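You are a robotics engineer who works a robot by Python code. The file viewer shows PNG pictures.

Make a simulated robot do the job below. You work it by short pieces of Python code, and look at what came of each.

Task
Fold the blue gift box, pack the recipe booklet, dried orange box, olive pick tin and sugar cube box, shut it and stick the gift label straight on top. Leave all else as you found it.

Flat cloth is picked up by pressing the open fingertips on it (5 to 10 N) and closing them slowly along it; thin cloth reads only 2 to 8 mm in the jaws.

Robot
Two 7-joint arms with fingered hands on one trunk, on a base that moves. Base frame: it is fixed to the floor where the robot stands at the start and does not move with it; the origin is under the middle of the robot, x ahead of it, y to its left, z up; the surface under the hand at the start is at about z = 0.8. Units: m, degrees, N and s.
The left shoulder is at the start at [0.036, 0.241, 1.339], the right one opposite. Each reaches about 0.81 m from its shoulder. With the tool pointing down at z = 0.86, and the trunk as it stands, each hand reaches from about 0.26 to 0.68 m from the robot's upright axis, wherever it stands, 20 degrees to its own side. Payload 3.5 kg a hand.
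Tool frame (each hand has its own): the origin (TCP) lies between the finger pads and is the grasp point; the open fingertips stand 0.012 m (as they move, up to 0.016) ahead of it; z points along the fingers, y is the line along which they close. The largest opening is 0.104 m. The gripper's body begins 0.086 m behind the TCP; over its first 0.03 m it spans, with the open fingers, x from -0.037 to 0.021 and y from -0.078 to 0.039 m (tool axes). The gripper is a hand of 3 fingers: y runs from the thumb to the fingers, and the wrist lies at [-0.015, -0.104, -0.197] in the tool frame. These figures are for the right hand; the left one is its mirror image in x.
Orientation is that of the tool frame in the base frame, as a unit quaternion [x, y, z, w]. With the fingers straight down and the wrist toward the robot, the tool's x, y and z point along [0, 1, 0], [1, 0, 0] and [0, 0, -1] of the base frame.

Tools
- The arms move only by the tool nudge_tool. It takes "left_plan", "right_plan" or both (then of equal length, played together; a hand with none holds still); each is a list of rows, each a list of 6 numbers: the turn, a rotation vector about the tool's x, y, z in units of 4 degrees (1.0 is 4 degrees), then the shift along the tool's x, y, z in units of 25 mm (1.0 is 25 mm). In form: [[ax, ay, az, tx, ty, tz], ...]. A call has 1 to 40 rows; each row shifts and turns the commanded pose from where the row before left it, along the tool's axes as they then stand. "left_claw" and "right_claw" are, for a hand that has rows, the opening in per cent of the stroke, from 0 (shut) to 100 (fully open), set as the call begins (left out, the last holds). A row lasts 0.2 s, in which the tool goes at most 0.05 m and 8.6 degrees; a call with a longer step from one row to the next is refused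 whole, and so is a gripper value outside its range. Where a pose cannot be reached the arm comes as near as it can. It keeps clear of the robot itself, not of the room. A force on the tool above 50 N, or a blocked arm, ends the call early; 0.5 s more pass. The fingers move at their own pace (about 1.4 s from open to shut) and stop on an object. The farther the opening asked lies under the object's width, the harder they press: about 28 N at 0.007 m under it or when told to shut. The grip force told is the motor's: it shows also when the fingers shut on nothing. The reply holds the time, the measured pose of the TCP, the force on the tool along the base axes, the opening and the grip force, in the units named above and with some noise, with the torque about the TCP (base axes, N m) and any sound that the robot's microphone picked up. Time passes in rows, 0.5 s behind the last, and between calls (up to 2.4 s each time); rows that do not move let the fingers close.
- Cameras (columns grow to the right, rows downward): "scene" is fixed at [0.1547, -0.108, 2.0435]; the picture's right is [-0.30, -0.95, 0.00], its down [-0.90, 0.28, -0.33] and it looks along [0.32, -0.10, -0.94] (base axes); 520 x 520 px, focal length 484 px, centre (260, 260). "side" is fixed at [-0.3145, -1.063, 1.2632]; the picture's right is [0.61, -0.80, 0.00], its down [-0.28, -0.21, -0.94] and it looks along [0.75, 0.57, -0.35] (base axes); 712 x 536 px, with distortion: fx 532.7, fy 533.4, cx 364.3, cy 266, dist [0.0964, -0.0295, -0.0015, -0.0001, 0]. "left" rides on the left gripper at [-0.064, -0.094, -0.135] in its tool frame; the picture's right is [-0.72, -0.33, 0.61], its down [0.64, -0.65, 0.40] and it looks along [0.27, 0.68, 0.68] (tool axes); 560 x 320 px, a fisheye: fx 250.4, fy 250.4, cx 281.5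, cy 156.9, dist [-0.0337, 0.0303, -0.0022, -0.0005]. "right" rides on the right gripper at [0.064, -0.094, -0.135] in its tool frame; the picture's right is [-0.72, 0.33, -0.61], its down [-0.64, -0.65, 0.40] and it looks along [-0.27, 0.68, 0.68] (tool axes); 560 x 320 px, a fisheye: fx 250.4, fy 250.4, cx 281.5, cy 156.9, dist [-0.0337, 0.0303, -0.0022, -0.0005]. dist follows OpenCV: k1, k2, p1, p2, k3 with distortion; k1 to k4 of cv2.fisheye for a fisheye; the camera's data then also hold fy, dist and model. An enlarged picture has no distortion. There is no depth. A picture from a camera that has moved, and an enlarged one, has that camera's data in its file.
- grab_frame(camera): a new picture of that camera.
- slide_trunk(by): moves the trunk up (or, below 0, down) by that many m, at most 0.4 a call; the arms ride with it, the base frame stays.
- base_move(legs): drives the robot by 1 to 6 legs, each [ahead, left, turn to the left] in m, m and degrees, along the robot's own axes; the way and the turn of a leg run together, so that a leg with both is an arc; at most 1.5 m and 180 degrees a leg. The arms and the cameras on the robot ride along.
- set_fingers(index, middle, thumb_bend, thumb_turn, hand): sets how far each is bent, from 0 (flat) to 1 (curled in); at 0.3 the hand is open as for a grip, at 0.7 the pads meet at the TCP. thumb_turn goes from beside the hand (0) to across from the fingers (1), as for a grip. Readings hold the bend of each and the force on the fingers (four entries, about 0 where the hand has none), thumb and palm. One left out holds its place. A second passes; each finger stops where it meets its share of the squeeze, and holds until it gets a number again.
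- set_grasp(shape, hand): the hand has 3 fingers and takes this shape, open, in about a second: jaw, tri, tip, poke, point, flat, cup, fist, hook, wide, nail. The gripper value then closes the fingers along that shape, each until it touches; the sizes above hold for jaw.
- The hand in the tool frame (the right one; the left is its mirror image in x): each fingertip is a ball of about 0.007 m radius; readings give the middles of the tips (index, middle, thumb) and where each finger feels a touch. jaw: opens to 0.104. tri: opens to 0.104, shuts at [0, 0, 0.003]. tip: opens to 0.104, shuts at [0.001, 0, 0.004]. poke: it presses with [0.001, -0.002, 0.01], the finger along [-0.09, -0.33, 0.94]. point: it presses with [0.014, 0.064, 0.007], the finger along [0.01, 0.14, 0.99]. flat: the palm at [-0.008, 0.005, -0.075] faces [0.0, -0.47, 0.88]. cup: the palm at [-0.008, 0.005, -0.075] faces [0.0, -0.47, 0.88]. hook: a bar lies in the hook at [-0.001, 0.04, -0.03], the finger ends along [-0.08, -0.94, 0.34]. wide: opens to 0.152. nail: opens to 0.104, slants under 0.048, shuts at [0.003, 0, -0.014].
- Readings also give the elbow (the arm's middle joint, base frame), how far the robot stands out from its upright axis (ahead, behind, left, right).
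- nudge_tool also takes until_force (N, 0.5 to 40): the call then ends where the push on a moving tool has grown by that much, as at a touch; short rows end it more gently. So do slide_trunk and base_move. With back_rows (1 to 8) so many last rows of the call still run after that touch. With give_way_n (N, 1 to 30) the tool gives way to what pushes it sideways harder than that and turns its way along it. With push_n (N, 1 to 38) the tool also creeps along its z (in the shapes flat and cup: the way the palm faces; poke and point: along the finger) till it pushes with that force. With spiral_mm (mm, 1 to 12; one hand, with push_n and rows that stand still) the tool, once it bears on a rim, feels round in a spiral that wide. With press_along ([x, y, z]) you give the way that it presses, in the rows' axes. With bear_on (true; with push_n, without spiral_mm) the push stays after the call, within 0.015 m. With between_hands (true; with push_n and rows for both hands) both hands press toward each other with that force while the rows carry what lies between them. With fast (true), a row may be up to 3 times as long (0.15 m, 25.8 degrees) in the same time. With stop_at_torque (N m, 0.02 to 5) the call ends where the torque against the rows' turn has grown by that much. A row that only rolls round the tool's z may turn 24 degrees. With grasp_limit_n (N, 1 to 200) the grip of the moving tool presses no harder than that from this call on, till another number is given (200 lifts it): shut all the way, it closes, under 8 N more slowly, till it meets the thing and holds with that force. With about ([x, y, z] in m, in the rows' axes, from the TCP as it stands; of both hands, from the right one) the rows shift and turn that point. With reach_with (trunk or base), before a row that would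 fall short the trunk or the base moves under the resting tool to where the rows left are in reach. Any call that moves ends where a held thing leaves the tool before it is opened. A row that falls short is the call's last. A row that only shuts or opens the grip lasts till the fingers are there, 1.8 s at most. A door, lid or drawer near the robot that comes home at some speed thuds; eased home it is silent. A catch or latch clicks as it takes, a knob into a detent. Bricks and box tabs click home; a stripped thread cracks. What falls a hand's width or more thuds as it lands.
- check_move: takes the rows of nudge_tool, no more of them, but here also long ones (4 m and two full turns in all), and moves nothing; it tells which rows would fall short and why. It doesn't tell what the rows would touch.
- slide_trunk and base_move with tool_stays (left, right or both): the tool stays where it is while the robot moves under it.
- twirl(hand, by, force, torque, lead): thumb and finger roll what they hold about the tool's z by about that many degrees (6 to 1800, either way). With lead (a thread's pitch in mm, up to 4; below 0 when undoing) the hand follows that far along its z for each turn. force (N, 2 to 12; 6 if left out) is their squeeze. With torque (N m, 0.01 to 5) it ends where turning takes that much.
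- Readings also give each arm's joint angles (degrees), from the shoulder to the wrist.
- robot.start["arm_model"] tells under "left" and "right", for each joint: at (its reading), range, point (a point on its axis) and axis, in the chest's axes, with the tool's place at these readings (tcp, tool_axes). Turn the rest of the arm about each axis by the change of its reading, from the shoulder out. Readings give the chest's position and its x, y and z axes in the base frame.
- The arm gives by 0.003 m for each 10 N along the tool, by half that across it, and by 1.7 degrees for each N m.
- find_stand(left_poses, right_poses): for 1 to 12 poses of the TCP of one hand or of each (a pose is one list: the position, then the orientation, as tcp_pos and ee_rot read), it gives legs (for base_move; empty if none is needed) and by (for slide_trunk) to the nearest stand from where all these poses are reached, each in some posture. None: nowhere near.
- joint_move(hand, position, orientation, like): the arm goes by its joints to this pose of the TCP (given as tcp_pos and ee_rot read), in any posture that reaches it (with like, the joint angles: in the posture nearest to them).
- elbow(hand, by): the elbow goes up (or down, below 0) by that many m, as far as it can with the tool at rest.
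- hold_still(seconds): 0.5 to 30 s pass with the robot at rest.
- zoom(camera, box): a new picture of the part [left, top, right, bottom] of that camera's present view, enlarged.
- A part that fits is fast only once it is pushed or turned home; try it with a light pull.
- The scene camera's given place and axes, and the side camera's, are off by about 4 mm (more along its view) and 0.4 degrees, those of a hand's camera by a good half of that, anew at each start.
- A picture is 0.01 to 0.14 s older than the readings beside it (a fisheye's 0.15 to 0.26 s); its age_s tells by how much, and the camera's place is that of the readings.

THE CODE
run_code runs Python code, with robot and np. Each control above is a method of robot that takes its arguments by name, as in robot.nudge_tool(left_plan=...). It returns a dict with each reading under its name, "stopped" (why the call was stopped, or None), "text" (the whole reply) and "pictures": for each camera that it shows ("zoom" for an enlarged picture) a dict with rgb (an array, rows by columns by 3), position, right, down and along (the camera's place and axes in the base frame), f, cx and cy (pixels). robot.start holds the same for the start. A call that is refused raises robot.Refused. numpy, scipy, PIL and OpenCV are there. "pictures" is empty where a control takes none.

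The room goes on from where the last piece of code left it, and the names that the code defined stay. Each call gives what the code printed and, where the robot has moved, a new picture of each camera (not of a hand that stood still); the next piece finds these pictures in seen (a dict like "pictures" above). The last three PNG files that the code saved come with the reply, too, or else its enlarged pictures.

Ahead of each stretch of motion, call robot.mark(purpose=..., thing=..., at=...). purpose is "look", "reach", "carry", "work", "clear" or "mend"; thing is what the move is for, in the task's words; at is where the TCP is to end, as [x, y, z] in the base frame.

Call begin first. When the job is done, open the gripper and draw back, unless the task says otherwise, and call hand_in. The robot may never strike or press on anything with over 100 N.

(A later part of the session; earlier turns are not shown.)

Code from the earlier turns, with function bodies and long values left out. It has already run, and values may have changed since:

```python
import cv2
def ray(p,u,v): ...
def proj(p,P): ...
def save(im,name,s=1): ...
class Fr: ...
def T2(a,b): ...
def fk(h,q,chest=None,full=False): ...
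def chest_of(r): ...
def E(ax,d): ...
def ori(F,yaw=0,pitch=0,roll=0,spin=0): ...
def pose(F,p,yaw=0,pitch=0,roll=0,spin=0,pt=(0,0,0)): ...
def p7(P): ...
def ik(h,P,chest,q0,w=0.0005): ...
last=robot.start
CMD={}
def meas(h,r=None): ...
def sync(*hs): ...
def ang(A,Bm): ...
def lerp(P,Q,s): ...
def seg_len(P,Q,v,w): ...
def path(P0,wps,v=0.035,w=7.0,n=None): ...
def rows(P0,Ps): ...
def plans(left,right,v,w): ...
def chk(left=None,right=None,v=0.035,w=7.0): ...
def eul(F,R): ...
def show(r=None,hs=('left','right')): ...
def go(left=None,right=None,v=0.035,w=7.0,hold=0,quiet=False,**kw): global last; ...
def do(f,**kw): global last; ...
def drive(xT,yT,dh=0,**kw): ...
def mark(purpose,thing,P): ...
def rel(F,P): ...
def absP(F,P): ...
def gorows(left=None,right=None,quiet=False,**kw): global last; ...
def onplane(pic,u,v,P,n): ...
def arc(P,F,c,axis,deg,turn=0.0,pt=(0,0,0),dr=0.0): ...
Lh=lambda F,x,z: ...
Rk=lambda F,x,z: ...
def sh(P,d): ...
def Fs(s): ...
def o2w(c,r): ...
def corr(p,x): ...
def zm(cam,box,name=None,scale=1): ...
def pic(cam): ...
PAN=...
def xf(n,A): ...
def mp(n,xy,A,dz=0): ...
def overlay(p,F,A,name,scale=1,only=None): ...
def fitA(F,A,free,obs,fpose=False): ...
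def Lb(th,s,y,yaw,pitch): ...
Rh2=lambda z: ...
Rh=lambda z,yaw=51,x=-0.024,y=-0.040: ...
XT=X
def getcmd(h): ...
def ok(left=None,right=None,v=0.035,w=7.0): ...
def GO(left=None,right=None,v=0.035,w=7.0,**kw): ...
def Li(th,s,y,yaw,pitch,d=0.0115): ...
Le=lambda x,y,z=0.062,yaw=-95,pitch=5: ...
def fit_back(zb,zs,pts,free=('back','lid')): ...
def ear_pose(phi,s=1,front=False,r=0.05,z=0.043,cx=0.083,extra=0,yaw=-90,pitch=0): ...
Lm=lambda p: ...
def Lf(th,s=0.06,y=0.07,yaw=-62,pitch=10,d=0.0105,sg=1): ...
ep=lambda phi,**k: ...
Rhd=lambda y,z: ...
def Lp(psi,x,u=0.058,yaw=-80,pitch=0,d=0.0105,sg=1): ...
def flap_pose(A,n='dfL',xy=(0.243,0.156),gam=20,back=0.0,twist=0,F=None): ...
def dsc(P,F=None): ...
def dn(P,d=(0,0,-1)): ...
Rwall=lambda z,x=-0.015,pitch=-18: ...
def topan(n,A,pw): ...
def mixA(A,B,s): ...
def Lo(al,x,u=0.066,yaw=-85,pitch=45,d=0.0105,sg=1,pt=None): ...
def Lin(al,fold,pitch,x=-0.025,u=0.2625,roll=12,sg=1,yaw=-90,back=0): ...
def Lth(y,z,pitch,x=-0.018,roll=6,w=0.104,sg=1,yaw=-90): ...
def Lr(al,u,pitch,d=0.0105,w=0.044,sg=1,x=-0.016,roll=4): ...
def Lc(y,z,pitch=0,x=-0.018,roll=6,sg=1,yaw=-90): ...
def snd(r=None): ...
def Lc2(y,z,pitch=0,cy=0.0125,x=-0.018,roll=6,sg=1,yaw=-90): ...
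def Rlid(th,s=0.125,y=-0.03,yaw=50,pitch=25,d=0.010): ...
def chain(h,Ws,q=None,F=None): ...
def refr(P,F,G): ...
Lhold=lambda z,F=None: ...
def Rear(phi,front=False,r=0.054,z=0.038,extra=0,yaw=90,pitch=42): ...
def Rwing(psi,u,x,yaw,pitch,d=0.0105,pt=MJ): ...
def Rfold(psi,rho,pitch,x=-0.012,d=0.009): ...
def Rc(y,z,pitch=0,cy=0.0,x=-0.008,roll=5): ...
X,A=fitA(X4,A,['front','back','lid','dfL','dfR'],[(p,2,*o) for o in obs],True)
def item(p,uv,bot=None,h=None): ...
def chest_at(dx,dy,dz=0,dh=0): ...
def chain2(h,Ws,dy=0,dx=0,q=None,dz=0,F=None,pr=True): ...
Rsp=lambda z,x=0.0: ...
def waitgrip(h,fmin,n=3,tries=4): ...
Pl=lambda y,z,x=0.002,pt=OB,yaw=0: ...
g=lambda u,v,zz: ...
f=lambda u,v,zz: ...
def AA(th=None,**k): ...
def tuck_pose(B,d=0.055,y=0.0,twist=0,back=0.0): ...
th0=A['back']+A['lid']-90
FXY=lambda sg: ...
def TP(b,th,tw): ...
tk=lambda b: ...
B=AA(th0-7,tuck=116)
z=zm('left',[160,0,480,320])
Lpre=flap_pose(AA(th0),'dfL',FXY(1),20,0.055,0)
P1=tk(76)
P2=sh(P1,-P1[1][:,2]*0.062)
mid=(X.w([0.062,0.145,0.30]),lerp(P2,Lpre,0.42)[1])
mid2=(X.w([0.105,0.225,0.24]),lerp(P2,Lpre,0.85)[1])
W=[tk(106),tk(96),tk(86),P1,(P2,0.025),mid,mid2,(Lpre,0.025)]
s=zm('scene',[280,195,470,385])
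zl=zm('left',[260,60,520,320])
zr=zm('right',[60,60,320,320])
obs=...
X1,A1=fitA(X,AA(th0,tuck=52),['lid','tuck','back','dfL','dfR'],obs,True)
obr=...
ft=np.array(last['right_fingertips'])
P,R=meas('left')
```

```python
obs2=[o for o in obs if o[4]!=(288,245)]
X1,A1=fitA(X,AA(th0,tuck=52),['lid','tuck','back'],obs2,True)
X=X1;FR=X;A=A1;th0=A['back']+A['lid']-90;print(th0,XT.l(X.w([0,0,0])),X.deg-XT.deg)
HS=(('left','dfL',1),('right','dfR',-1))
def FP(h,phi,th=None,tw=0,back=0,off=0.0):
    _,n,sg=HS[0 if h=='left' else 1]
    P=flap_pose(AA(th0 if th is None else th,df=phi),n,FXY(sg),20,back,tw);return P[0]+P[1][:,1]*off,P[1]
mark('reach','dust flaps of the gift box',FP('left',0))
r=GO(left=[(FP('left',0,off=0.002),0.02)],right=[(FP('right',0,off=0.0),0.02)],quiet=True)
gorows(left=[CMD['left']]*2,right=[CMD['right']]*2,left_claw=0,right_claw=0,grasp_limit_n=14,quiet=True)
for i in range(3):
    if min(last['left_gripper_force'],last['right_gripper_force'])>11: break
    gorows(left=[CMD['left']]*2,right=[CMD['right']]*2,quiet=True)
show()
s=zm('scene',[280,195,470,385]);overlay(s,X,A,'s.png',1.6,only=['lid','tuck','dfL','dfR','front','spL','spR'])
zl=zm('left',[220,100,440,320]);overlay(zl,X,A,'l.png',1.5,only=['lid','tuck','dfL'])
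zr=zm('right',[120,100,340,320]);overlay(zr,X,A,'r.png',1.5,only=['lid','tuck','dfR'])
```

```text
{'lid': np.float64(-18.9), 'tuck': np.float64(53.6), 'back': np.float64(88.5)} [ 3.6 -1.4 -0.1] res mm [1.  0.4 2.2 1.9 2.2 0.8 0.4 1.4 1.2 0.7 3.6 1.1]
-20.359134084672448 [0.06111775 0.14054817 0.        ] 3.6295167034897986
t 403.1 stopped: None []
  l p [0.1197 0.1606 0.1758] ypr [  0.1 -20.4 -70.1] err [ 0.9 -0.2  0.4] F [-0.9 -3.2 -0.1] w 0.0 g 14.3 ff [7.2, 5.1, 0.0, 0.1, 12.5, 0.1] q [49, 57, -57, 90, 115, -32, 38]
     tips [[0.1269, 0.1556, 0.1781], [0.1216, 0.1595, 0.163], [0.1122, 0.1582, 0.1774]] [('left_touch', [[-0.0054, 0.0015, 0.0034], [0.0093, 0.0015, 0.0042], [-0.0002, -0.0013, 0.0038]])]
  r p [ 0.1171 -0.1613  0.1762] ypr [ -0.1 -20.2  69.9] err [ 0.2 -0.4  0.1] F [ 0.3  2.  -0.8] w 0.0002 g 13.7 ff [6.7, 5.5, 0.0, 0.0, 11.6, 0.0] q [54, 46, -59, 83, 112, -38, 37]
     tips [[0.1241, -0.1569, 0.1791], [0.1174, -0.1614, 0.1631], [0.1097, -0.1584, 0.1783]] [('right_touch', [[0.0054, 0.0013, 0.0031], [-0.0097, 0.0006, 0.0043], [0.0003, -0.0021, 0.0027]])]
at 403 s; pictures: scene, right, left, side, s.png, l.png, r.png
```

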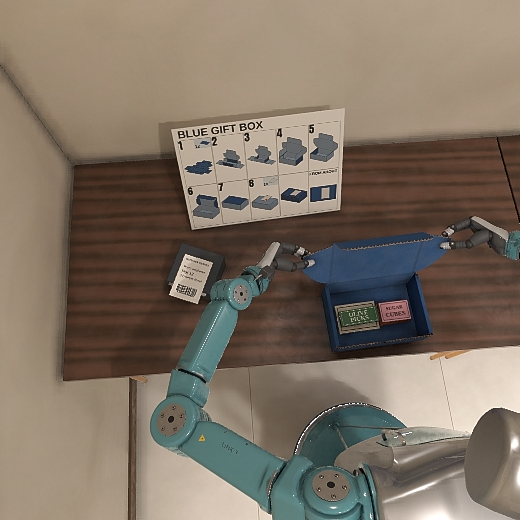

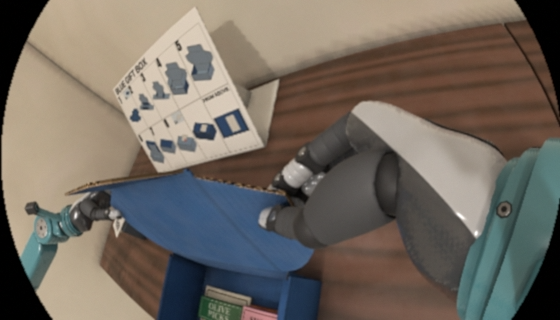

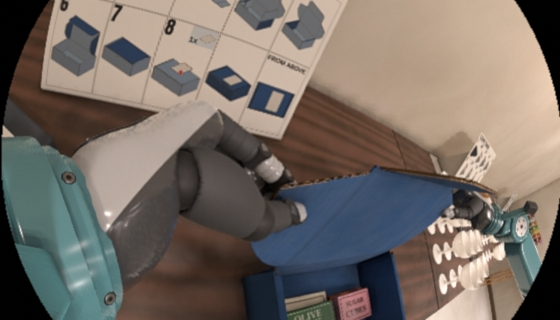

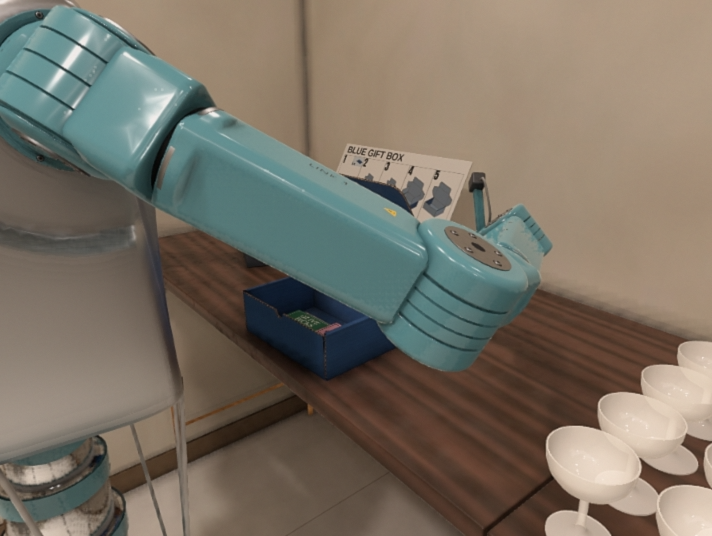

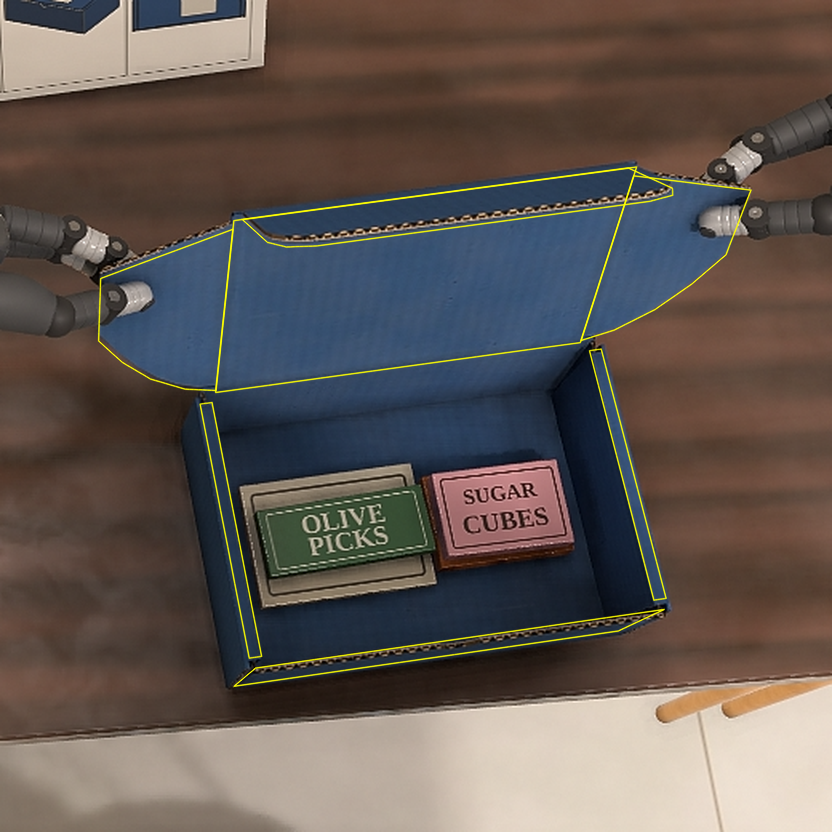

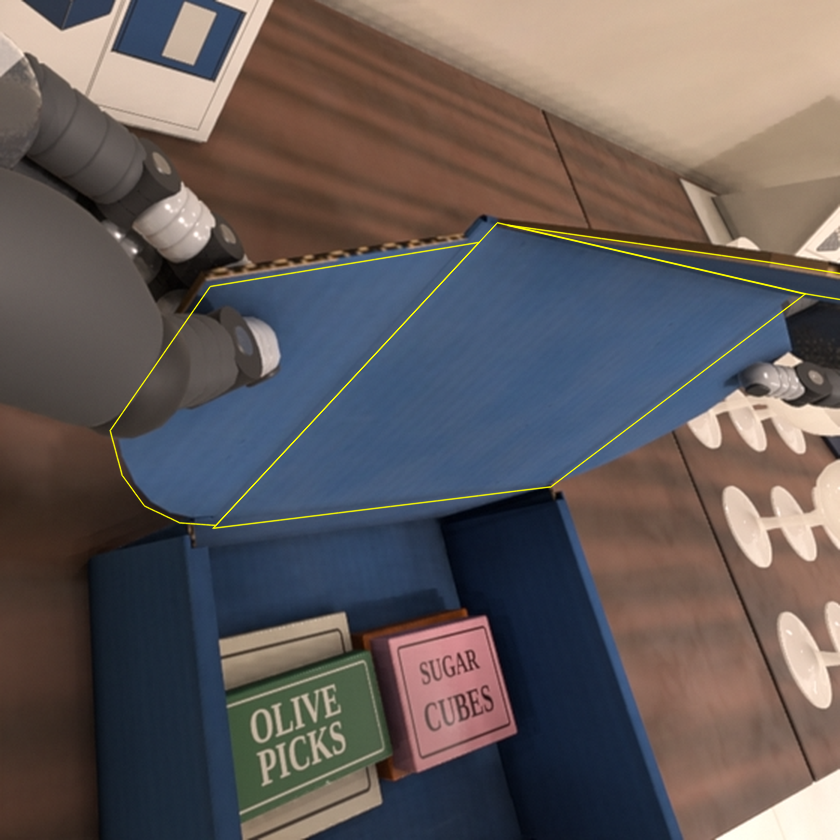

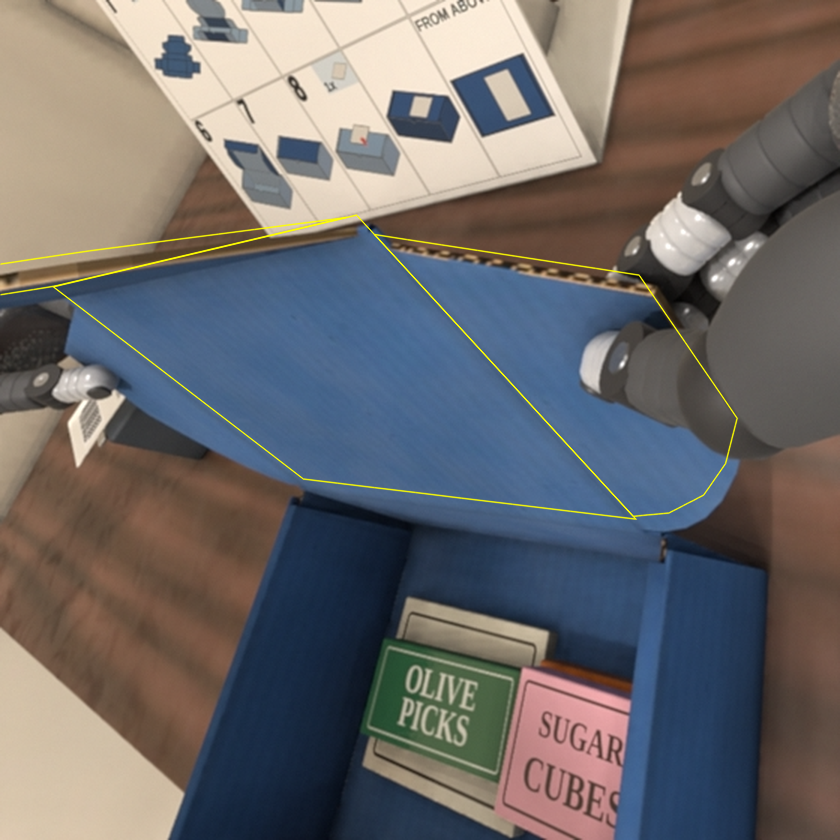

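```python
twf=lambda p:np.interp(p,[0,20,45,90],[0,3,-3,-22])
fk_=lambda h,p:FP(h,p,tw=twf(p),off=0.002*(h=='left')*max(0,1-p/45))
ps=list(range(5,91,5))
print(ok(left=[fk_('left',p) for p in ps],right=[fk_('right',p) for p in ps]))
mark('work','dust flaps of the gift box',fk_('left',90))
r=GO(left=[fk_('left',p) for p in ps[:10]],right=[fk_('right',p) for p in ps[:10]],w=6,hold=1)
B=AA(df=48)
s=zm('scene',[280,195,470,385]);overlay(s,X,B,'s.png',1.6,only=['lid','tuck','dfL','dfR','front','spL','spR'])
```

```text
True
t 405.1 stopped: None []
  l p [0.0775 0.1463 0.1913] ypr [ 47.3 -14.1 -55.5] err [-1.5  2.8  1.1] F [0.6 4.  0. ] w 0.0 g 14.2 ff [9.1, 6.7, 0.0, 0.0, 12.8, 0.1] q [40, 52, -54, 132, 10, -74, 145]
     tips [[0.0864, 0.1468, 0.191], [0.0772, 0.151, 0.1784], [0.0755, 0.1405, 0.1915]] [('left_touch', [[-0.0047, 0.0018, 0.0049], [0.0112, 0.002, 0.0041], [-0.0004, -0.001, 0.0018]])]
  r p [ 0.0799 -0.1454  0.1914] ypr [-46.9 -13.9  55.7] err [ 1.  -1.9  1.2] F [-0.4 -4.  -0.9] w 0.0002 g 13.8 ff [7.6, 7.1, 0.0, 0.1, 12.0, 0.0] q [47, 45, -60, 125, 12, -72, 141]
     tips [[0.089, -0.1455, 0.1921], [0.0793, -0.1499, 0.179], [0.0762, -0.1399, 0.192]] [('right_touch', [[0.0053, 0.001, 0.0029], [-0.0121, 0.0021, 0.0039], [-0.0008, -0.0021, 0.0035]])]
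at 405 s; pictures: scene, right, left, side, s.png
```

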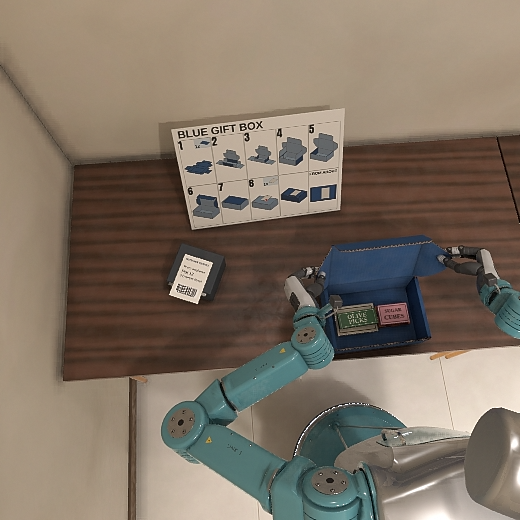

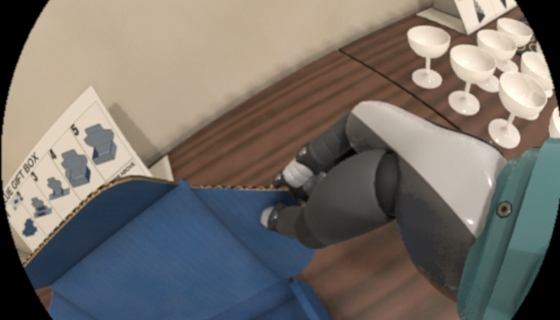

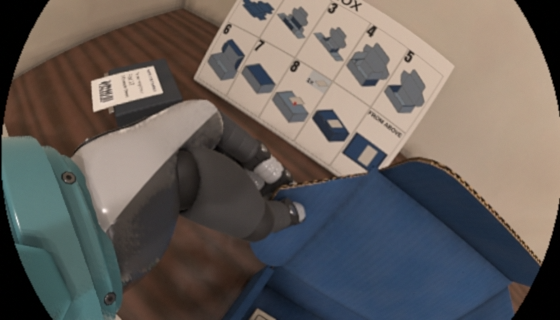

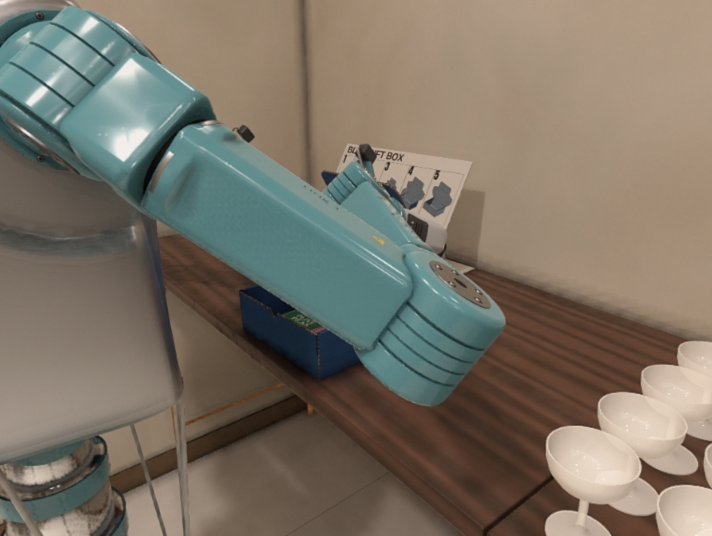

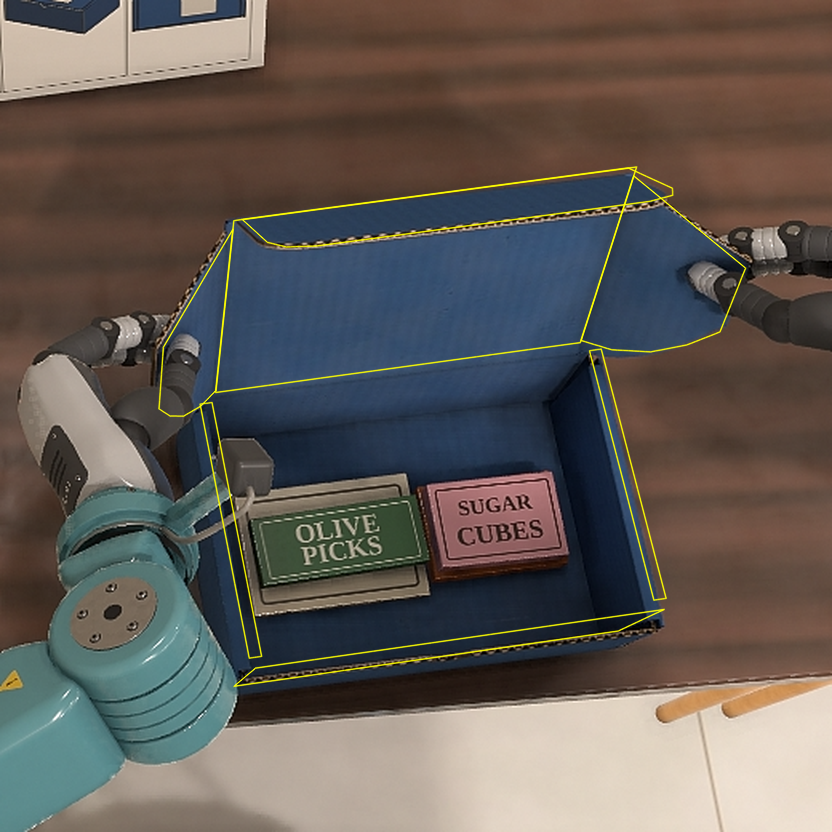

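```python
r=GO(left=[fk_('left',p) for p in ps[10:]],right=[fk_('right',p) for p in ps[10:]],w=5,v=0.008,hold=2)
B=AA(df=87)
s=zm('scene',[280,195,470,385]);overlay(s,X,B,'s.png',1.6,only=['lid','tuck','dfL','dfR','front','spL','spR'])
zl=zm('left',[220,100,440,320]);overlay(zl,X,B,'l.png',1.5,only=['lid','tuck','dfL'])
zr=zm('right',[120,100,340,320]);overlay(zr,X,B,'r.png',1.5,only=['lid','tuck','dfR'])
print(X.R.T@np.array(last['left_torque']),X.R.T@np.array(last['right_torque']))
```

```text
t 406.6 stopped: None []
  l p [0.067  0.1143 0.1957] ypr [ 69.9  -7.7 -51.5] err [0.4 3.3 0.9] F [ 1.4  4.4 -0.3] w 0.0 g 14.0 ff [10.7, 6.4, 0.1, 0.0, 13.8, 0.1] q [44, 27, -62, 127, -9, -113, 148]
     tips [[0.075, 0.1182, 0.1957], [0.0643, 0.1186, 0.1848], [0.0657, 0.1068, 0.1951]] [('left_touch', [[-0.0058, 0.0021, 0.0052], [0.0103, 0.0014, 0.005], [0.0005, -0.0021, 0.0014]])]
  r p [ 0.0659 -0.1126  0.1961] ypr [-69.4  -7.5  51.5] err [-0.7 -1.5  1.3] F [-0.7 -3.8 -1.9] w 0.0002 g 14.2 ff [9.4, 6.5, 0.0, 0.0, 12.7, 0.0] q [50, 23, -68, 122, -6, -110, 149]
     tips [[0.0729, -0.1167, 0.1972], [0.0634, -0.1166, 0.1842], [0.066, -0.1049, 0.196]] [('right_touch', [[0.0063, 0.0022, 0.0049], [-0.0109, -0.0002, 0.0041], [-0.0004, -0.0024, 0.001]])]
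[0.05914741 0.01007889 0.08      ] [-0.09208074  0.00459746 -0.08      ]
at 407 s; pictures: scene, right, left, side, s.png, l.png, r.png
```

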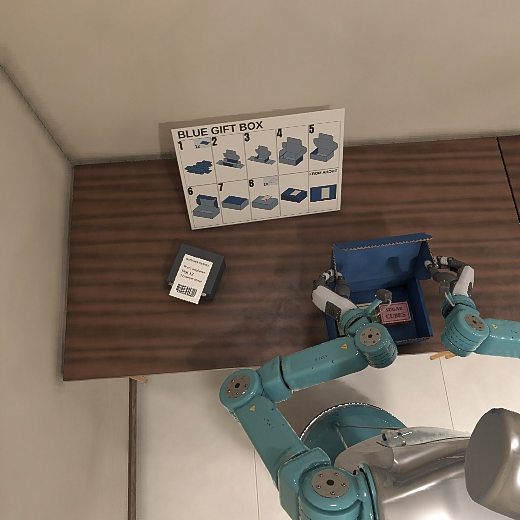

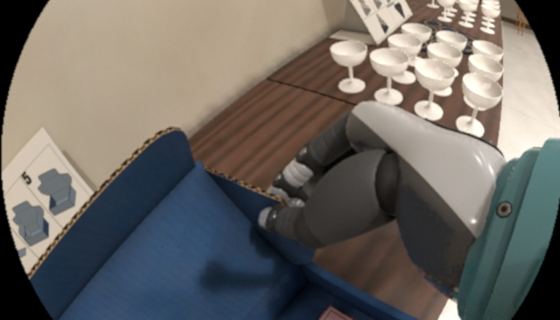

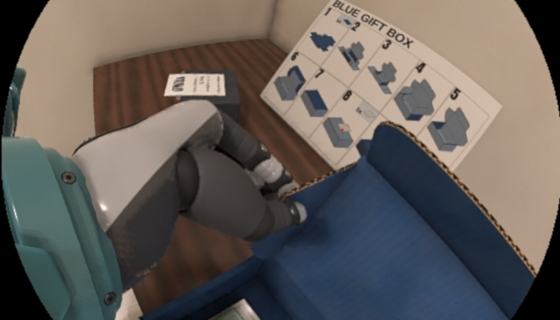

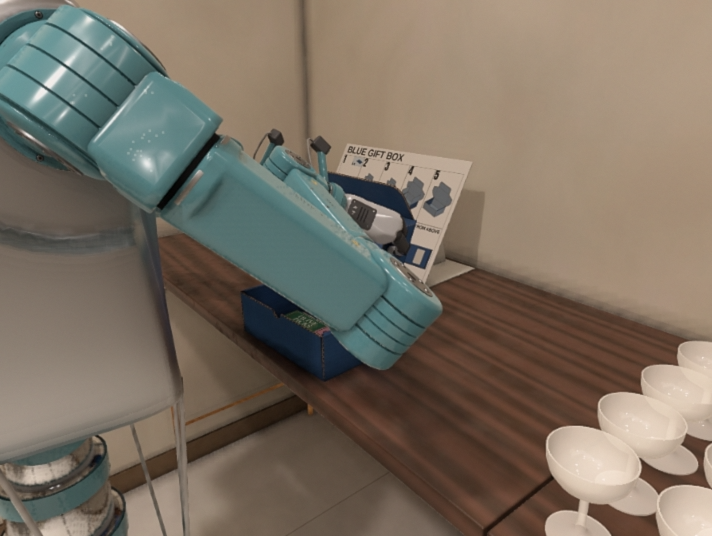

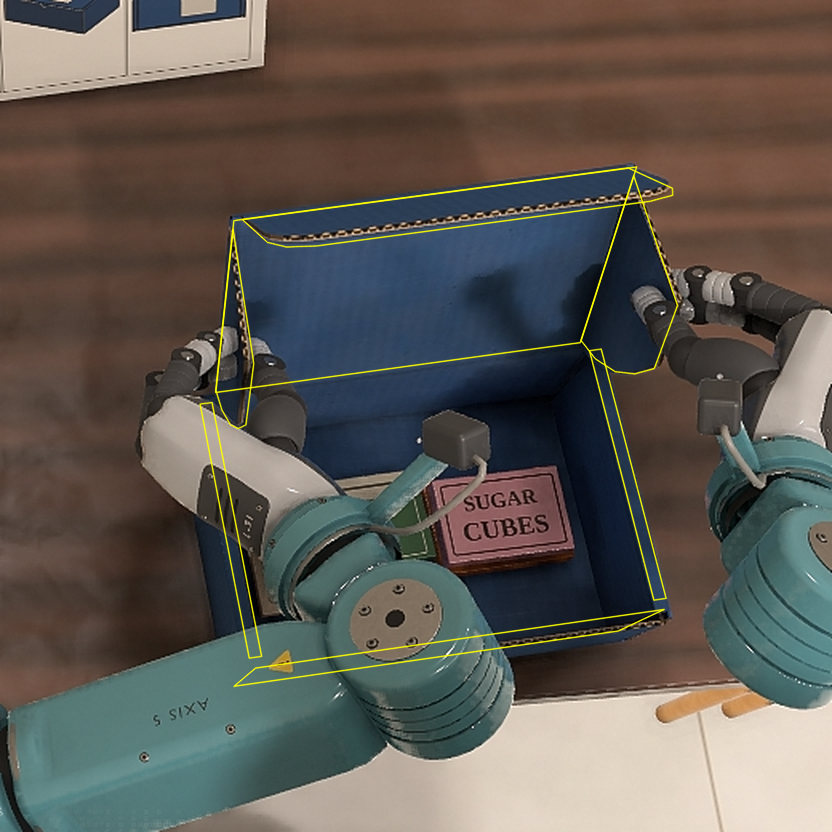

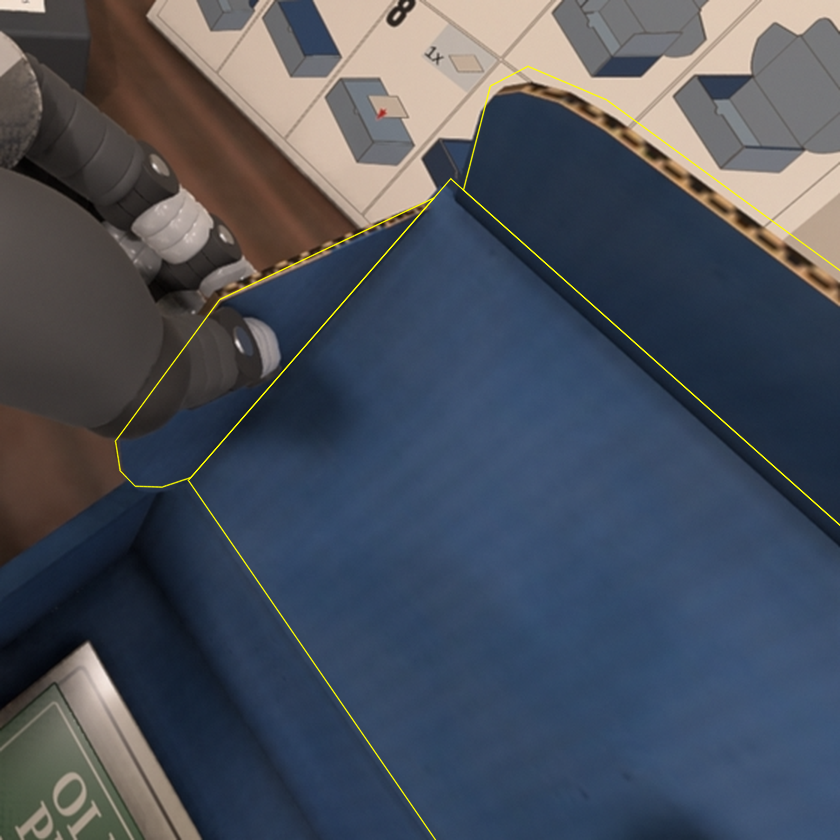

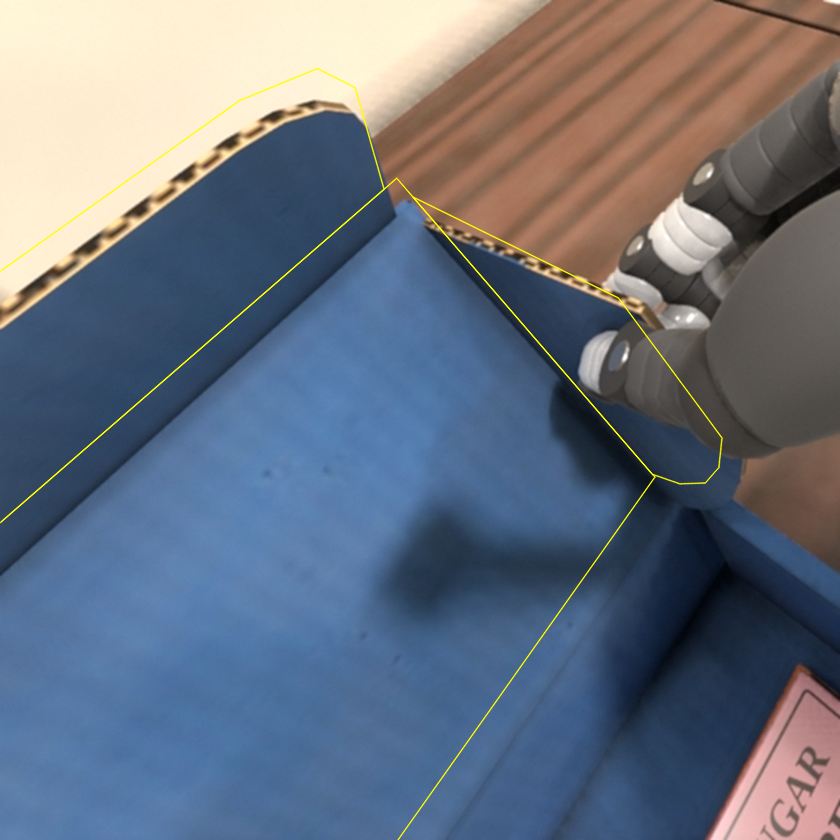

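```python
def lidF(B):
    Rm,t=xf('lid',B);return Rm,Rm@np.array([0.157,0,0])+t
def tipsT(h,yt):
    m=-1 if h=='left' else 1
    return np.array([[0.006*m,yt-0.0005,0.004],[-0.011*m,yt-0.0005,0.004],[0,-yt-0.0005,0.003]])
def vori(sg,al,gam):
    a,g=np.radians([al,gam]);y=np.array([0,-sg*np.sin(a),-np.cos(a)]);z=np.cos(g)*np.array([0,-sg*np.cos(a),np.sin(a)])+np.sin(g)*np.array([-1,0,0])
    return np.array([np.cross(y,z),y,z]).T
from scipy.optimize import brentq
def thumbC(sg,phi,w=0.043,s=0.113,gap=0):
    p=np.radians(phi);d=0.010+gap;return np.array([s,sg*(0.1085+w*np.cos(p)+d*np.sin(p)),w*np.sin(p)-d*np.cos(p)])
YT=0.0338;GAM=45
def valpha(h):
    sg=1 if h=='left' else -1;tp=tipsT(h,YT)
    return brentq(lambda al:(thumbC(sg,98)+(tp[:2]-tp[2])@vori(sg,al,GAM).T)[:,2].max()+0.010,0,70)
def VP(h,th,phi,gap=0,s=0.113,dy=0):
    sg=1 if h=='left' else -1;Rm,o=lidF(AA(th));R=vori(sg,valpha(h),GAM)
    c=thumbC(sg,phi,s=s,gap=gap)+[0,dy,0];return X.w(o+Rm@(c-R@tipsT(h,YT)[2])),X.R@Rm@R
def handpts(h,P,yt):
    m=-1 if h=='left' else 1;L=[]
    def cap(a,b,r0,r1,n=5):
        for k in np.linspace(0,1,n): L.append(np.r_[np.array(a)*(1-k)+np.array(b)*k,r0*(1-k)+r1*k])
    for x in(0.006*m,-0.011*m):
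        a,b,c,d=(x,yt,0.004),(x,yt*0.9+0.009,-0.016),(x,yt*0.62+0.026,-0.04),(x,0.030,-0.085)
        cap(a,b,0.007,0.008);cap(b,c,0.008,0.009);cap(c,d,0.009,0.012)
    a,b,c,d=(0,-yt,0.003),(0,-yt*0.85-0.006,-0.02),(0,-yt*0.5-0.02,-0.052),(-0.005*m,-0.048,-0.10)
    cap(a,b,0.007,0.009);cap(b,c,0.009,0.014);cap(c,d,0.016,0.024)
    cap((-0.006*m,0.015,-0.1),(-0.012*m,-0.07,-0.16),0.024,0.035);cap((-0.012*m,-0.07,-0.16),(-0.015*m,-0.104,-0.197),0.04,0.048)
    cap((0.064*m,-0.094,-0.135),(0.02*m,-0.08,-0.16),0.02,0.01)
    L=np.array(L);return X.l(P[0]+L[:,:3]@P[1].T) if 0 else np.array([X.l(q) for q in P[0]+L[:,:3]@P[1].T]),L[:,3]
def clear(h,P,yt,B,names=('lid','tuck','dfL','dfR','outL','outR','spL','spR','front','back')):
    pts,rad=handpts(h,P,yt);out={}
    for n in names:
        Rm,t=xf(n,B);q=(pts-t)@Rm;poly=(np.array(PAN[n][3])*1000).astype(np.float32)
        d2=np.array([max(0,-cv2.pointPolygonTest(poly,(float(a*1000),float(b*1000)),True))/1000 for a,b in q[:,:2]])
        dz=np.maximum(0,np.abs(q[:,2]+0.0015)-0.0015);d=np.hypot(d2,dz)-rad;i=d.argmin();out[n]=(round(d[i]*1000),int(i))
    return {k:v for k,v in out.items() if v[0]<22}
print(valpha('left'),valpha('right'))
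def relW(h):
    sg=1 if h=='left' else -1;Rm,o=lidF(A)
    P1=FP(h,58,tw=-10);P2=FP(h,56,tw=-14,back=0.045);Pv=VP(h,th0,42,gap=0.012)
    m1=(X.w(o+Rm@[0.118,sg*0.205,0.052]),lerp(P2,Pv,0.4)[1]);m2=(X.w(o+Rm@[0.118,sg*0.19,0.0]),lerp(P2,Pv,0.85)[1])
    return [fk_(h,80),fk_(h,69),P1,(P2,0.02),m1,m2,(Pv,0.02)]
for h in('left','right'):
    W=relW(h);Ps=path(CMD[h],W,0.03,7.5);print(h,len(Ps))
    for P in Ps[2:]: print(X.l(P[0]).round(3),clear(h,P,YT,AA(df=42)))
    q=chain(h,W+[VP(h,th0,70),VP(h,th0,100)]+[VP(h,t,100) for t in(0,20,40,58)])
for t in(0,30,50,58): print(t,clear('left',VP('left',t,98),YT,AA(t,df=98)))
```

```text
33.03501432325876 33.03501432325876
left 17
[0.073 0.142 0.194] {'dfL': (11, 15)}
[0.064 0.156 0.205] {'dfL': (13, 0)}
[0.055 0.17  0.215] {'dfL': (19, 0)}
[0.059 0.178 0.214] {}
[0.063 0.186 0.213] {}
[0.067 0.194 0.212] {}
[0.071 0.202 0.21 ] {}
[0.079 0.203 0.207] {}
[0.089 0.2   0.204] {}
[0.099 0.197 0.2  ] {}
[0.109 0.194 0.196] {}
[0.119 0.191 0.192] {}
[0.125 0.175 0.189] {}
[0.131 0.157 0.186] {'dfL': (18, 30)}
[0.136 0.138 0.183] {'dfL': (12, 30)}
[0.068 0.12  0.194] [  42.   33.  -59.  130.   -5. -105.  147.] 0.0 0.0 [[-0.19, 0.37, 0.23], [-0.12, 0.12, 0.32]]
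[0.07  0.129 0.193] [ 41.  40. -57. 132.   1. -95. 146.] 0.0 0.0 [[-0.2, 0.41, 0.24], [-0.11, 0.15, 0.32]]
[0.075 0.138 0.192] [ 39.  48. -54. 132.   8. -81. 144.] 0.0 0.0 [[-0.22, 0.44, 0.26], [-0.1, 0.19, 0.32]]
[0.055 0.171 0.216] [ 37.  62. -49. 138.  17. -69. 144.] 0.0 0.0 [[-0.25, 0.49, 0.31], [-0.12, 0.24, 0.34]]
[0.072 0.205 0.21 ] [ 36.  70. -40. 115.  76. -36.  76.] 0.0 0.0 [[-0.27, 0.51, 0.35], [-0.04, 0.36, 0.33]]
[0.121 0.19  0.192] [ 57.  42. -40.  66. 105. -75.  13.] 0.0 0.0 [[-0.16, 0.41, 0.3], [0.12, 0.38, 0.31]]
[0.136 0.138 0.183] [ 67.  27. -45.  43. 103. -84.  -1.] 0.0 0.0 [[-0.1, 0.34, 0.32], [0.18, 0.32, 0.31]]
[0.113 0.116 0.191] [ 62.  31. -44.  59. 103. -80.   8.] 0.0 0.0 [[-0.12, 0.36, 0.31], [0.15, 0.3, 0.31]]
[0.107 0.094 0.194] [ 62.  30. -45.  63. 102. -78.  12.] 0.0 0.0 [[-0.12, 0.36, 0.3], [0.15, 0.28, 0.32]]
[0.066 0.094 0.196] [ 48.  42. -40.  93.  94. -61.  12.] 0.0 0.0 [[-0.18, 0.42, 0.28], [0.06, 0.28, 0.32]]
[0.027 0.094 0.184] [ 33.  50. -36. 113.  84. -43.   7.] 0.0 0.0 [[-0.24, 0.45, 0.27], [-0.02, 0.28, 0.3]]
[-0.005  0.094  0.16 ] [ 17.  55. -35. 123.  71. -22.  -4.] 0.0 0.0 [[-0.29, 0.47, 0.26], [-0.09, 0.28, 0.26]]
[-0.025  0.094  0.13 ] [ 14.  60. -48. 121.  58.   4. -12.] 0.0 0.0 [[-0.31, 0.49, 0.27], [-0.14, 0.28, 0.19]]
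right 17
[ 0.073 -0.142  0.194] {'dfR': (11, 15)}
[ 0.064 -0.156  0.205] {'dfR': (13, 0)}
[ 0.055 -0.17   0.215] {'dfR': (19, 0)}
[ 0.059 -0.178  0.214] {}
[ 0.063 -0.186  0.213] {}
[ 0.067 -0.194  0.212] {}
[ 0.071 -0.202  0.21 ] {}
[ 0.079 -0.203  0.207] {}
[ 0.089 -0.2    0.204] {}
[ 0.099 -0.197  0.2  ] {}
[ 0.109 -0.194  0.196] {}
[ 0.119 -0.191  0.192] {}
[ 0.125 -0.175  0.189] {}
[ 0.131 -0.157  0.186] {'dfR': (18, 30)}
[ 0.136 -0.138  0.183] {'dfR': (12, 30)}
[ 0.068 -0.12   0.194] [  49.   28.  -66.  124.   -2. -101.  147.] 0.0 0.0 [[-0.2, -0.37, 0.24], [-0.12, -0.12, 0.32]]
[ 0.07  -0.129  0.193] [ 48.  35. -63. 126.   3. -91. 145.] 0.0 0.0 [[-0.21, -0.4, 0.25], [-0.11, -0.15, 0.32]]
[ 0.075 -0.138  0.192] [ 47.  42. -61. 126.  10. -78. 142.] 0.0 0.0 [[-0.23, -0.43, 0.27], [-0.1, -0.19, 0.32]]
[ 0.055 -0.171  0.216] [ 47.  54. -57. 132.  20. -68. 140.] 0.0 0.0 [[-0.26, -0.48, 0.3], [-0.12, -0.24, 0.34]]
[ 0.072 -0.205  0.21 ] [ 45.  59. -45. 108.  76. -43.  71.] 0.0 0.0 [[-0.28, -0.5, 0.32], [-0.04, -0.36, 0.33]]
[ 0.121 -0.19   0.192] [ 64.  31. -45.  54. 104. -77.   8.] 0.0 0.0 [[-0.16, -0.39, 0.31], [0.12, -0.38, 0.31]]
[ 0.136 -0.138  0.183] [ 80.  10. -64.  11. 117. -86. -17.] 0.0018 0.6 [[-0.1, -0.28, 0.37], [0.17, -0.32, 0.31]]
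[ 0.113 -0.116  0.191] [ 74.  22. -64.  44. 117. -77.  -0.] 0.0 0.0 [[-0.12, -0.34, 0.34], [0.15, -0.3, 0.31]]
[ 0.107 -0.094  0.194] [ 73.  22. -65.  49. 116. -74.   4.] 0.0 0.0 [[-0.12, -0.35, 0.34], [0.15, -0.28, 0.32]]
[ 0.066 -0.094  0.196] [ 64.  39. -62.  85. 106. -54.   7.] 0.0 0.0 [[-0.18, -0.42, 0.32], [0.06, -0.28, 0.32]]
[ 0.027 -0.094  0.184] [ 54.  49. -62. 106.  93. -35.   4.] 0.0 0.0 [[-0.23, -0.46, 0.3], [-0.02, -0.28, 0.3]]
[-0.005 -0.094  0.16 ] [ 41.  55. -61. 117.  75. -16.  -3.] 0.0 0.0 [[-0.28, -0.48, 0.29], [-0.09, -0.28, 0.26]]
[-0.025 -0.094  0.13 ] [ 34.  57. -68. 117.  62.   6. -12.] 0.0 0.0 [[-0.31, -0.48, 0.28], [-0.14, -0.28, 0.19]]
0 {'lid': (0, 0), 'dfL': (0, 30)}
30 {'lid': (0, 0), 'dfL': (0, 30)}
50 {'lid': (0, 0), 'dfL': (0, 30)}
58 {'lid': (0, 0), 'dfL': (0, 30), 'outL': (15, 30), 'spL': (11, 30)}
at 407 s; pictures: none, as the robot has not moved
```

```python
def VP(h,th,phi,gap=0,s=0.113,dy=0,al=None,gam=None):
    sg=1 if h=='left' else -1;Rm,o=lidF(AA(th));R=vori(sg,al if al is not None else np.interp(phi,[42,98],[8,valpha(h)]),gam or GAM)
    c=thumbC(sg,phi,s=s,gap=gap)+[0,dy,0];return X.w(o+Rm@(c-R@tipsT(h,YT)[2])),X.R@Rm@R
def relW(h):
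    sg=1 if h=='left' else -1;Rm,o=lidF(A)
    P1=FP(h,58,tw=-10);P2=FP(h,56,tw=-14,back=0.042);Pv=VP(h,th0,42,gap=0.014)
    m1=(X.w(o+Rm@[0.118,sg*0.203,0.048]),lerp(P2,Pv,0.42)[1]);m2=(X.w(o+Rm@[0.116,sg*0.19,-0.004]),lerp(P2,Pv,0.87)[1])
    return [fk_(h,80),fk_(h,69),P1,(P2,0.02),m1,m2,(Pv,0.02)]
WW={h:relW(h) for h in('left','right')}
for P in path(CMD['left'],WW['left'],0.03,7.5)[2:]: print(X.l(P[0]).round(3),clear('left',P,YT,AA(df=42)))
chain('right',WW['right'][3:]+[VP('right',th0,70),VP('right',th0,100)])
mark('clear','dust flaps of the gift box',WW['left'][3][0])
r=GO(left=WW['left'],right=WW['right'],v=0.03,w=7.5,left_claw=50,right_claw=50)
print(last['left_fingertips'],last['right_fingertips'])
B=AA(df=42)
s=zm('scene',[280,195,470,385]);overlay(s,X,B,'s.png',1.6,only=['lid','tuck','dfL','dfR','front','spL','spR'])
zl=zm('left',[240,100,460,320]);overlay(zl,X,B,'l.png',1.5,only=['lid','tuck','dfL'])
zr=zm('right',[100,100,320,320]);overlay(zr,X,B,'r.png',1.5,only=['lid','tuck','dfR'])
```

```text
[0.073 0.141 0.194] {'dfL': (11, 15)}
[0.065 0.154 0.204] {'dfL': (13, 15)}
[0.057 0.168 0.213] {'dfL': (17, 0)}
[0.062 0.179 0.212] {}
[0.068 0.189 0.211] {}
[0.074 0.2   0.209] {}
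[0.085 0.201 0.204] {}
[0.099 0.197 0.199] {'dfL': (21, 30)}
[0.113 0.193 0.193] {'dfL': (19, 30)}
[0.125 0.187 0.188] {}
[0.134 0.171 0.184] {'dfL': (18, 30)}
[0.142 0.154 0.181] {'dfL': (14, 30)}
[ 0.056 -0.169  0.214] [ 47.  54. -58. 132.  19. -68. 140.] 0.0 0.0 [[-0.26, -0.48, 0.3], [-0.12, -0.24, 0.34]]
[ 0.076 -0.203  0.208] [ 53.  61. -56. 114.  59. -44.  95.] 0.0 0.0 [[-0.27, -0.5, 0.34], [-0.05, -0.33, 0.34]]
[ 0.124 -0.19   0.188] [ 61.  42. -52.  79.  91. -60.  40.] 0.0 0.0 [[-0.2, -0.44, 0.31], [0.07, -0.35, 0.33]]
[ 0.142 -0.154  0.181] [ 65.  32. -53.  67.  92. -65.  31.] 0.0 0.0 [[-0.16, -0.4, 0.32], [0.11, -0.32, 0.33]]
[ 0.116 -0.123  0.19 ] [ 65.  28. -52.  63.  99. -71.  20.] 0.0 0.0 [[-0.15, -0.38, 0.31], [0.12, -0.3, 0.33]]
[ 0.107 -0.094  0.194] [ 68.  19. -51.  49. 103. -79.   6.] 0.0 0.0 [[-0.13, -0.33, 0.32], [0.15, -0.28, 0.32]]
t 410.0 stopped: None []
  l p [0.1411 0.1545 0.1802] ypr [ -8.5 -20.1 -47.7] err [-0.8  0.6 -0.6] F [-0.3  0.   0.2] w 0.0506 g 0.2 ff [0.0, 0.0, 0.0, 0.1, 0.1, 0.0] q [62, 45, -55, 77, 96, -60, 36]
     tips [[0.1702, 0.144, 0.1704], [0.1688, 0.1554, 0.1591], [0.1082, 0.1563, 0.1903]] []
  r p [ 0.1423 -0.1533  0.1807] ypr [  8.7 -20.   48.1] err [ 0.3  0.5 -0.1] F [-0.3  0.2  0.2] w 0.0504 g 0.0 ff [0.0, 0.0, 0.0, 0.0, 0.0, 0.0] q [70, 34, -63, 67, 99, -60, 31]
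     tips [[0.1714, -0.1411, 0.1704], [0.1702, -0.154, 0.1592], [0.1102, -0.1568, 0.1909]] []
[[-0.005, 0.0318, 0.0036], [0.0111, 0.0328, 0.0034], [-0.0007, -0.0343, 0.0035]] [[0.0057, 0.0323, 0.0052], [-0.0113, 0.0332, 0.0036], [-0.0001, -0.0338, 0.002]]
at 410 s; pictures: scene, right, left, side, s.png, l.png, r.png
```

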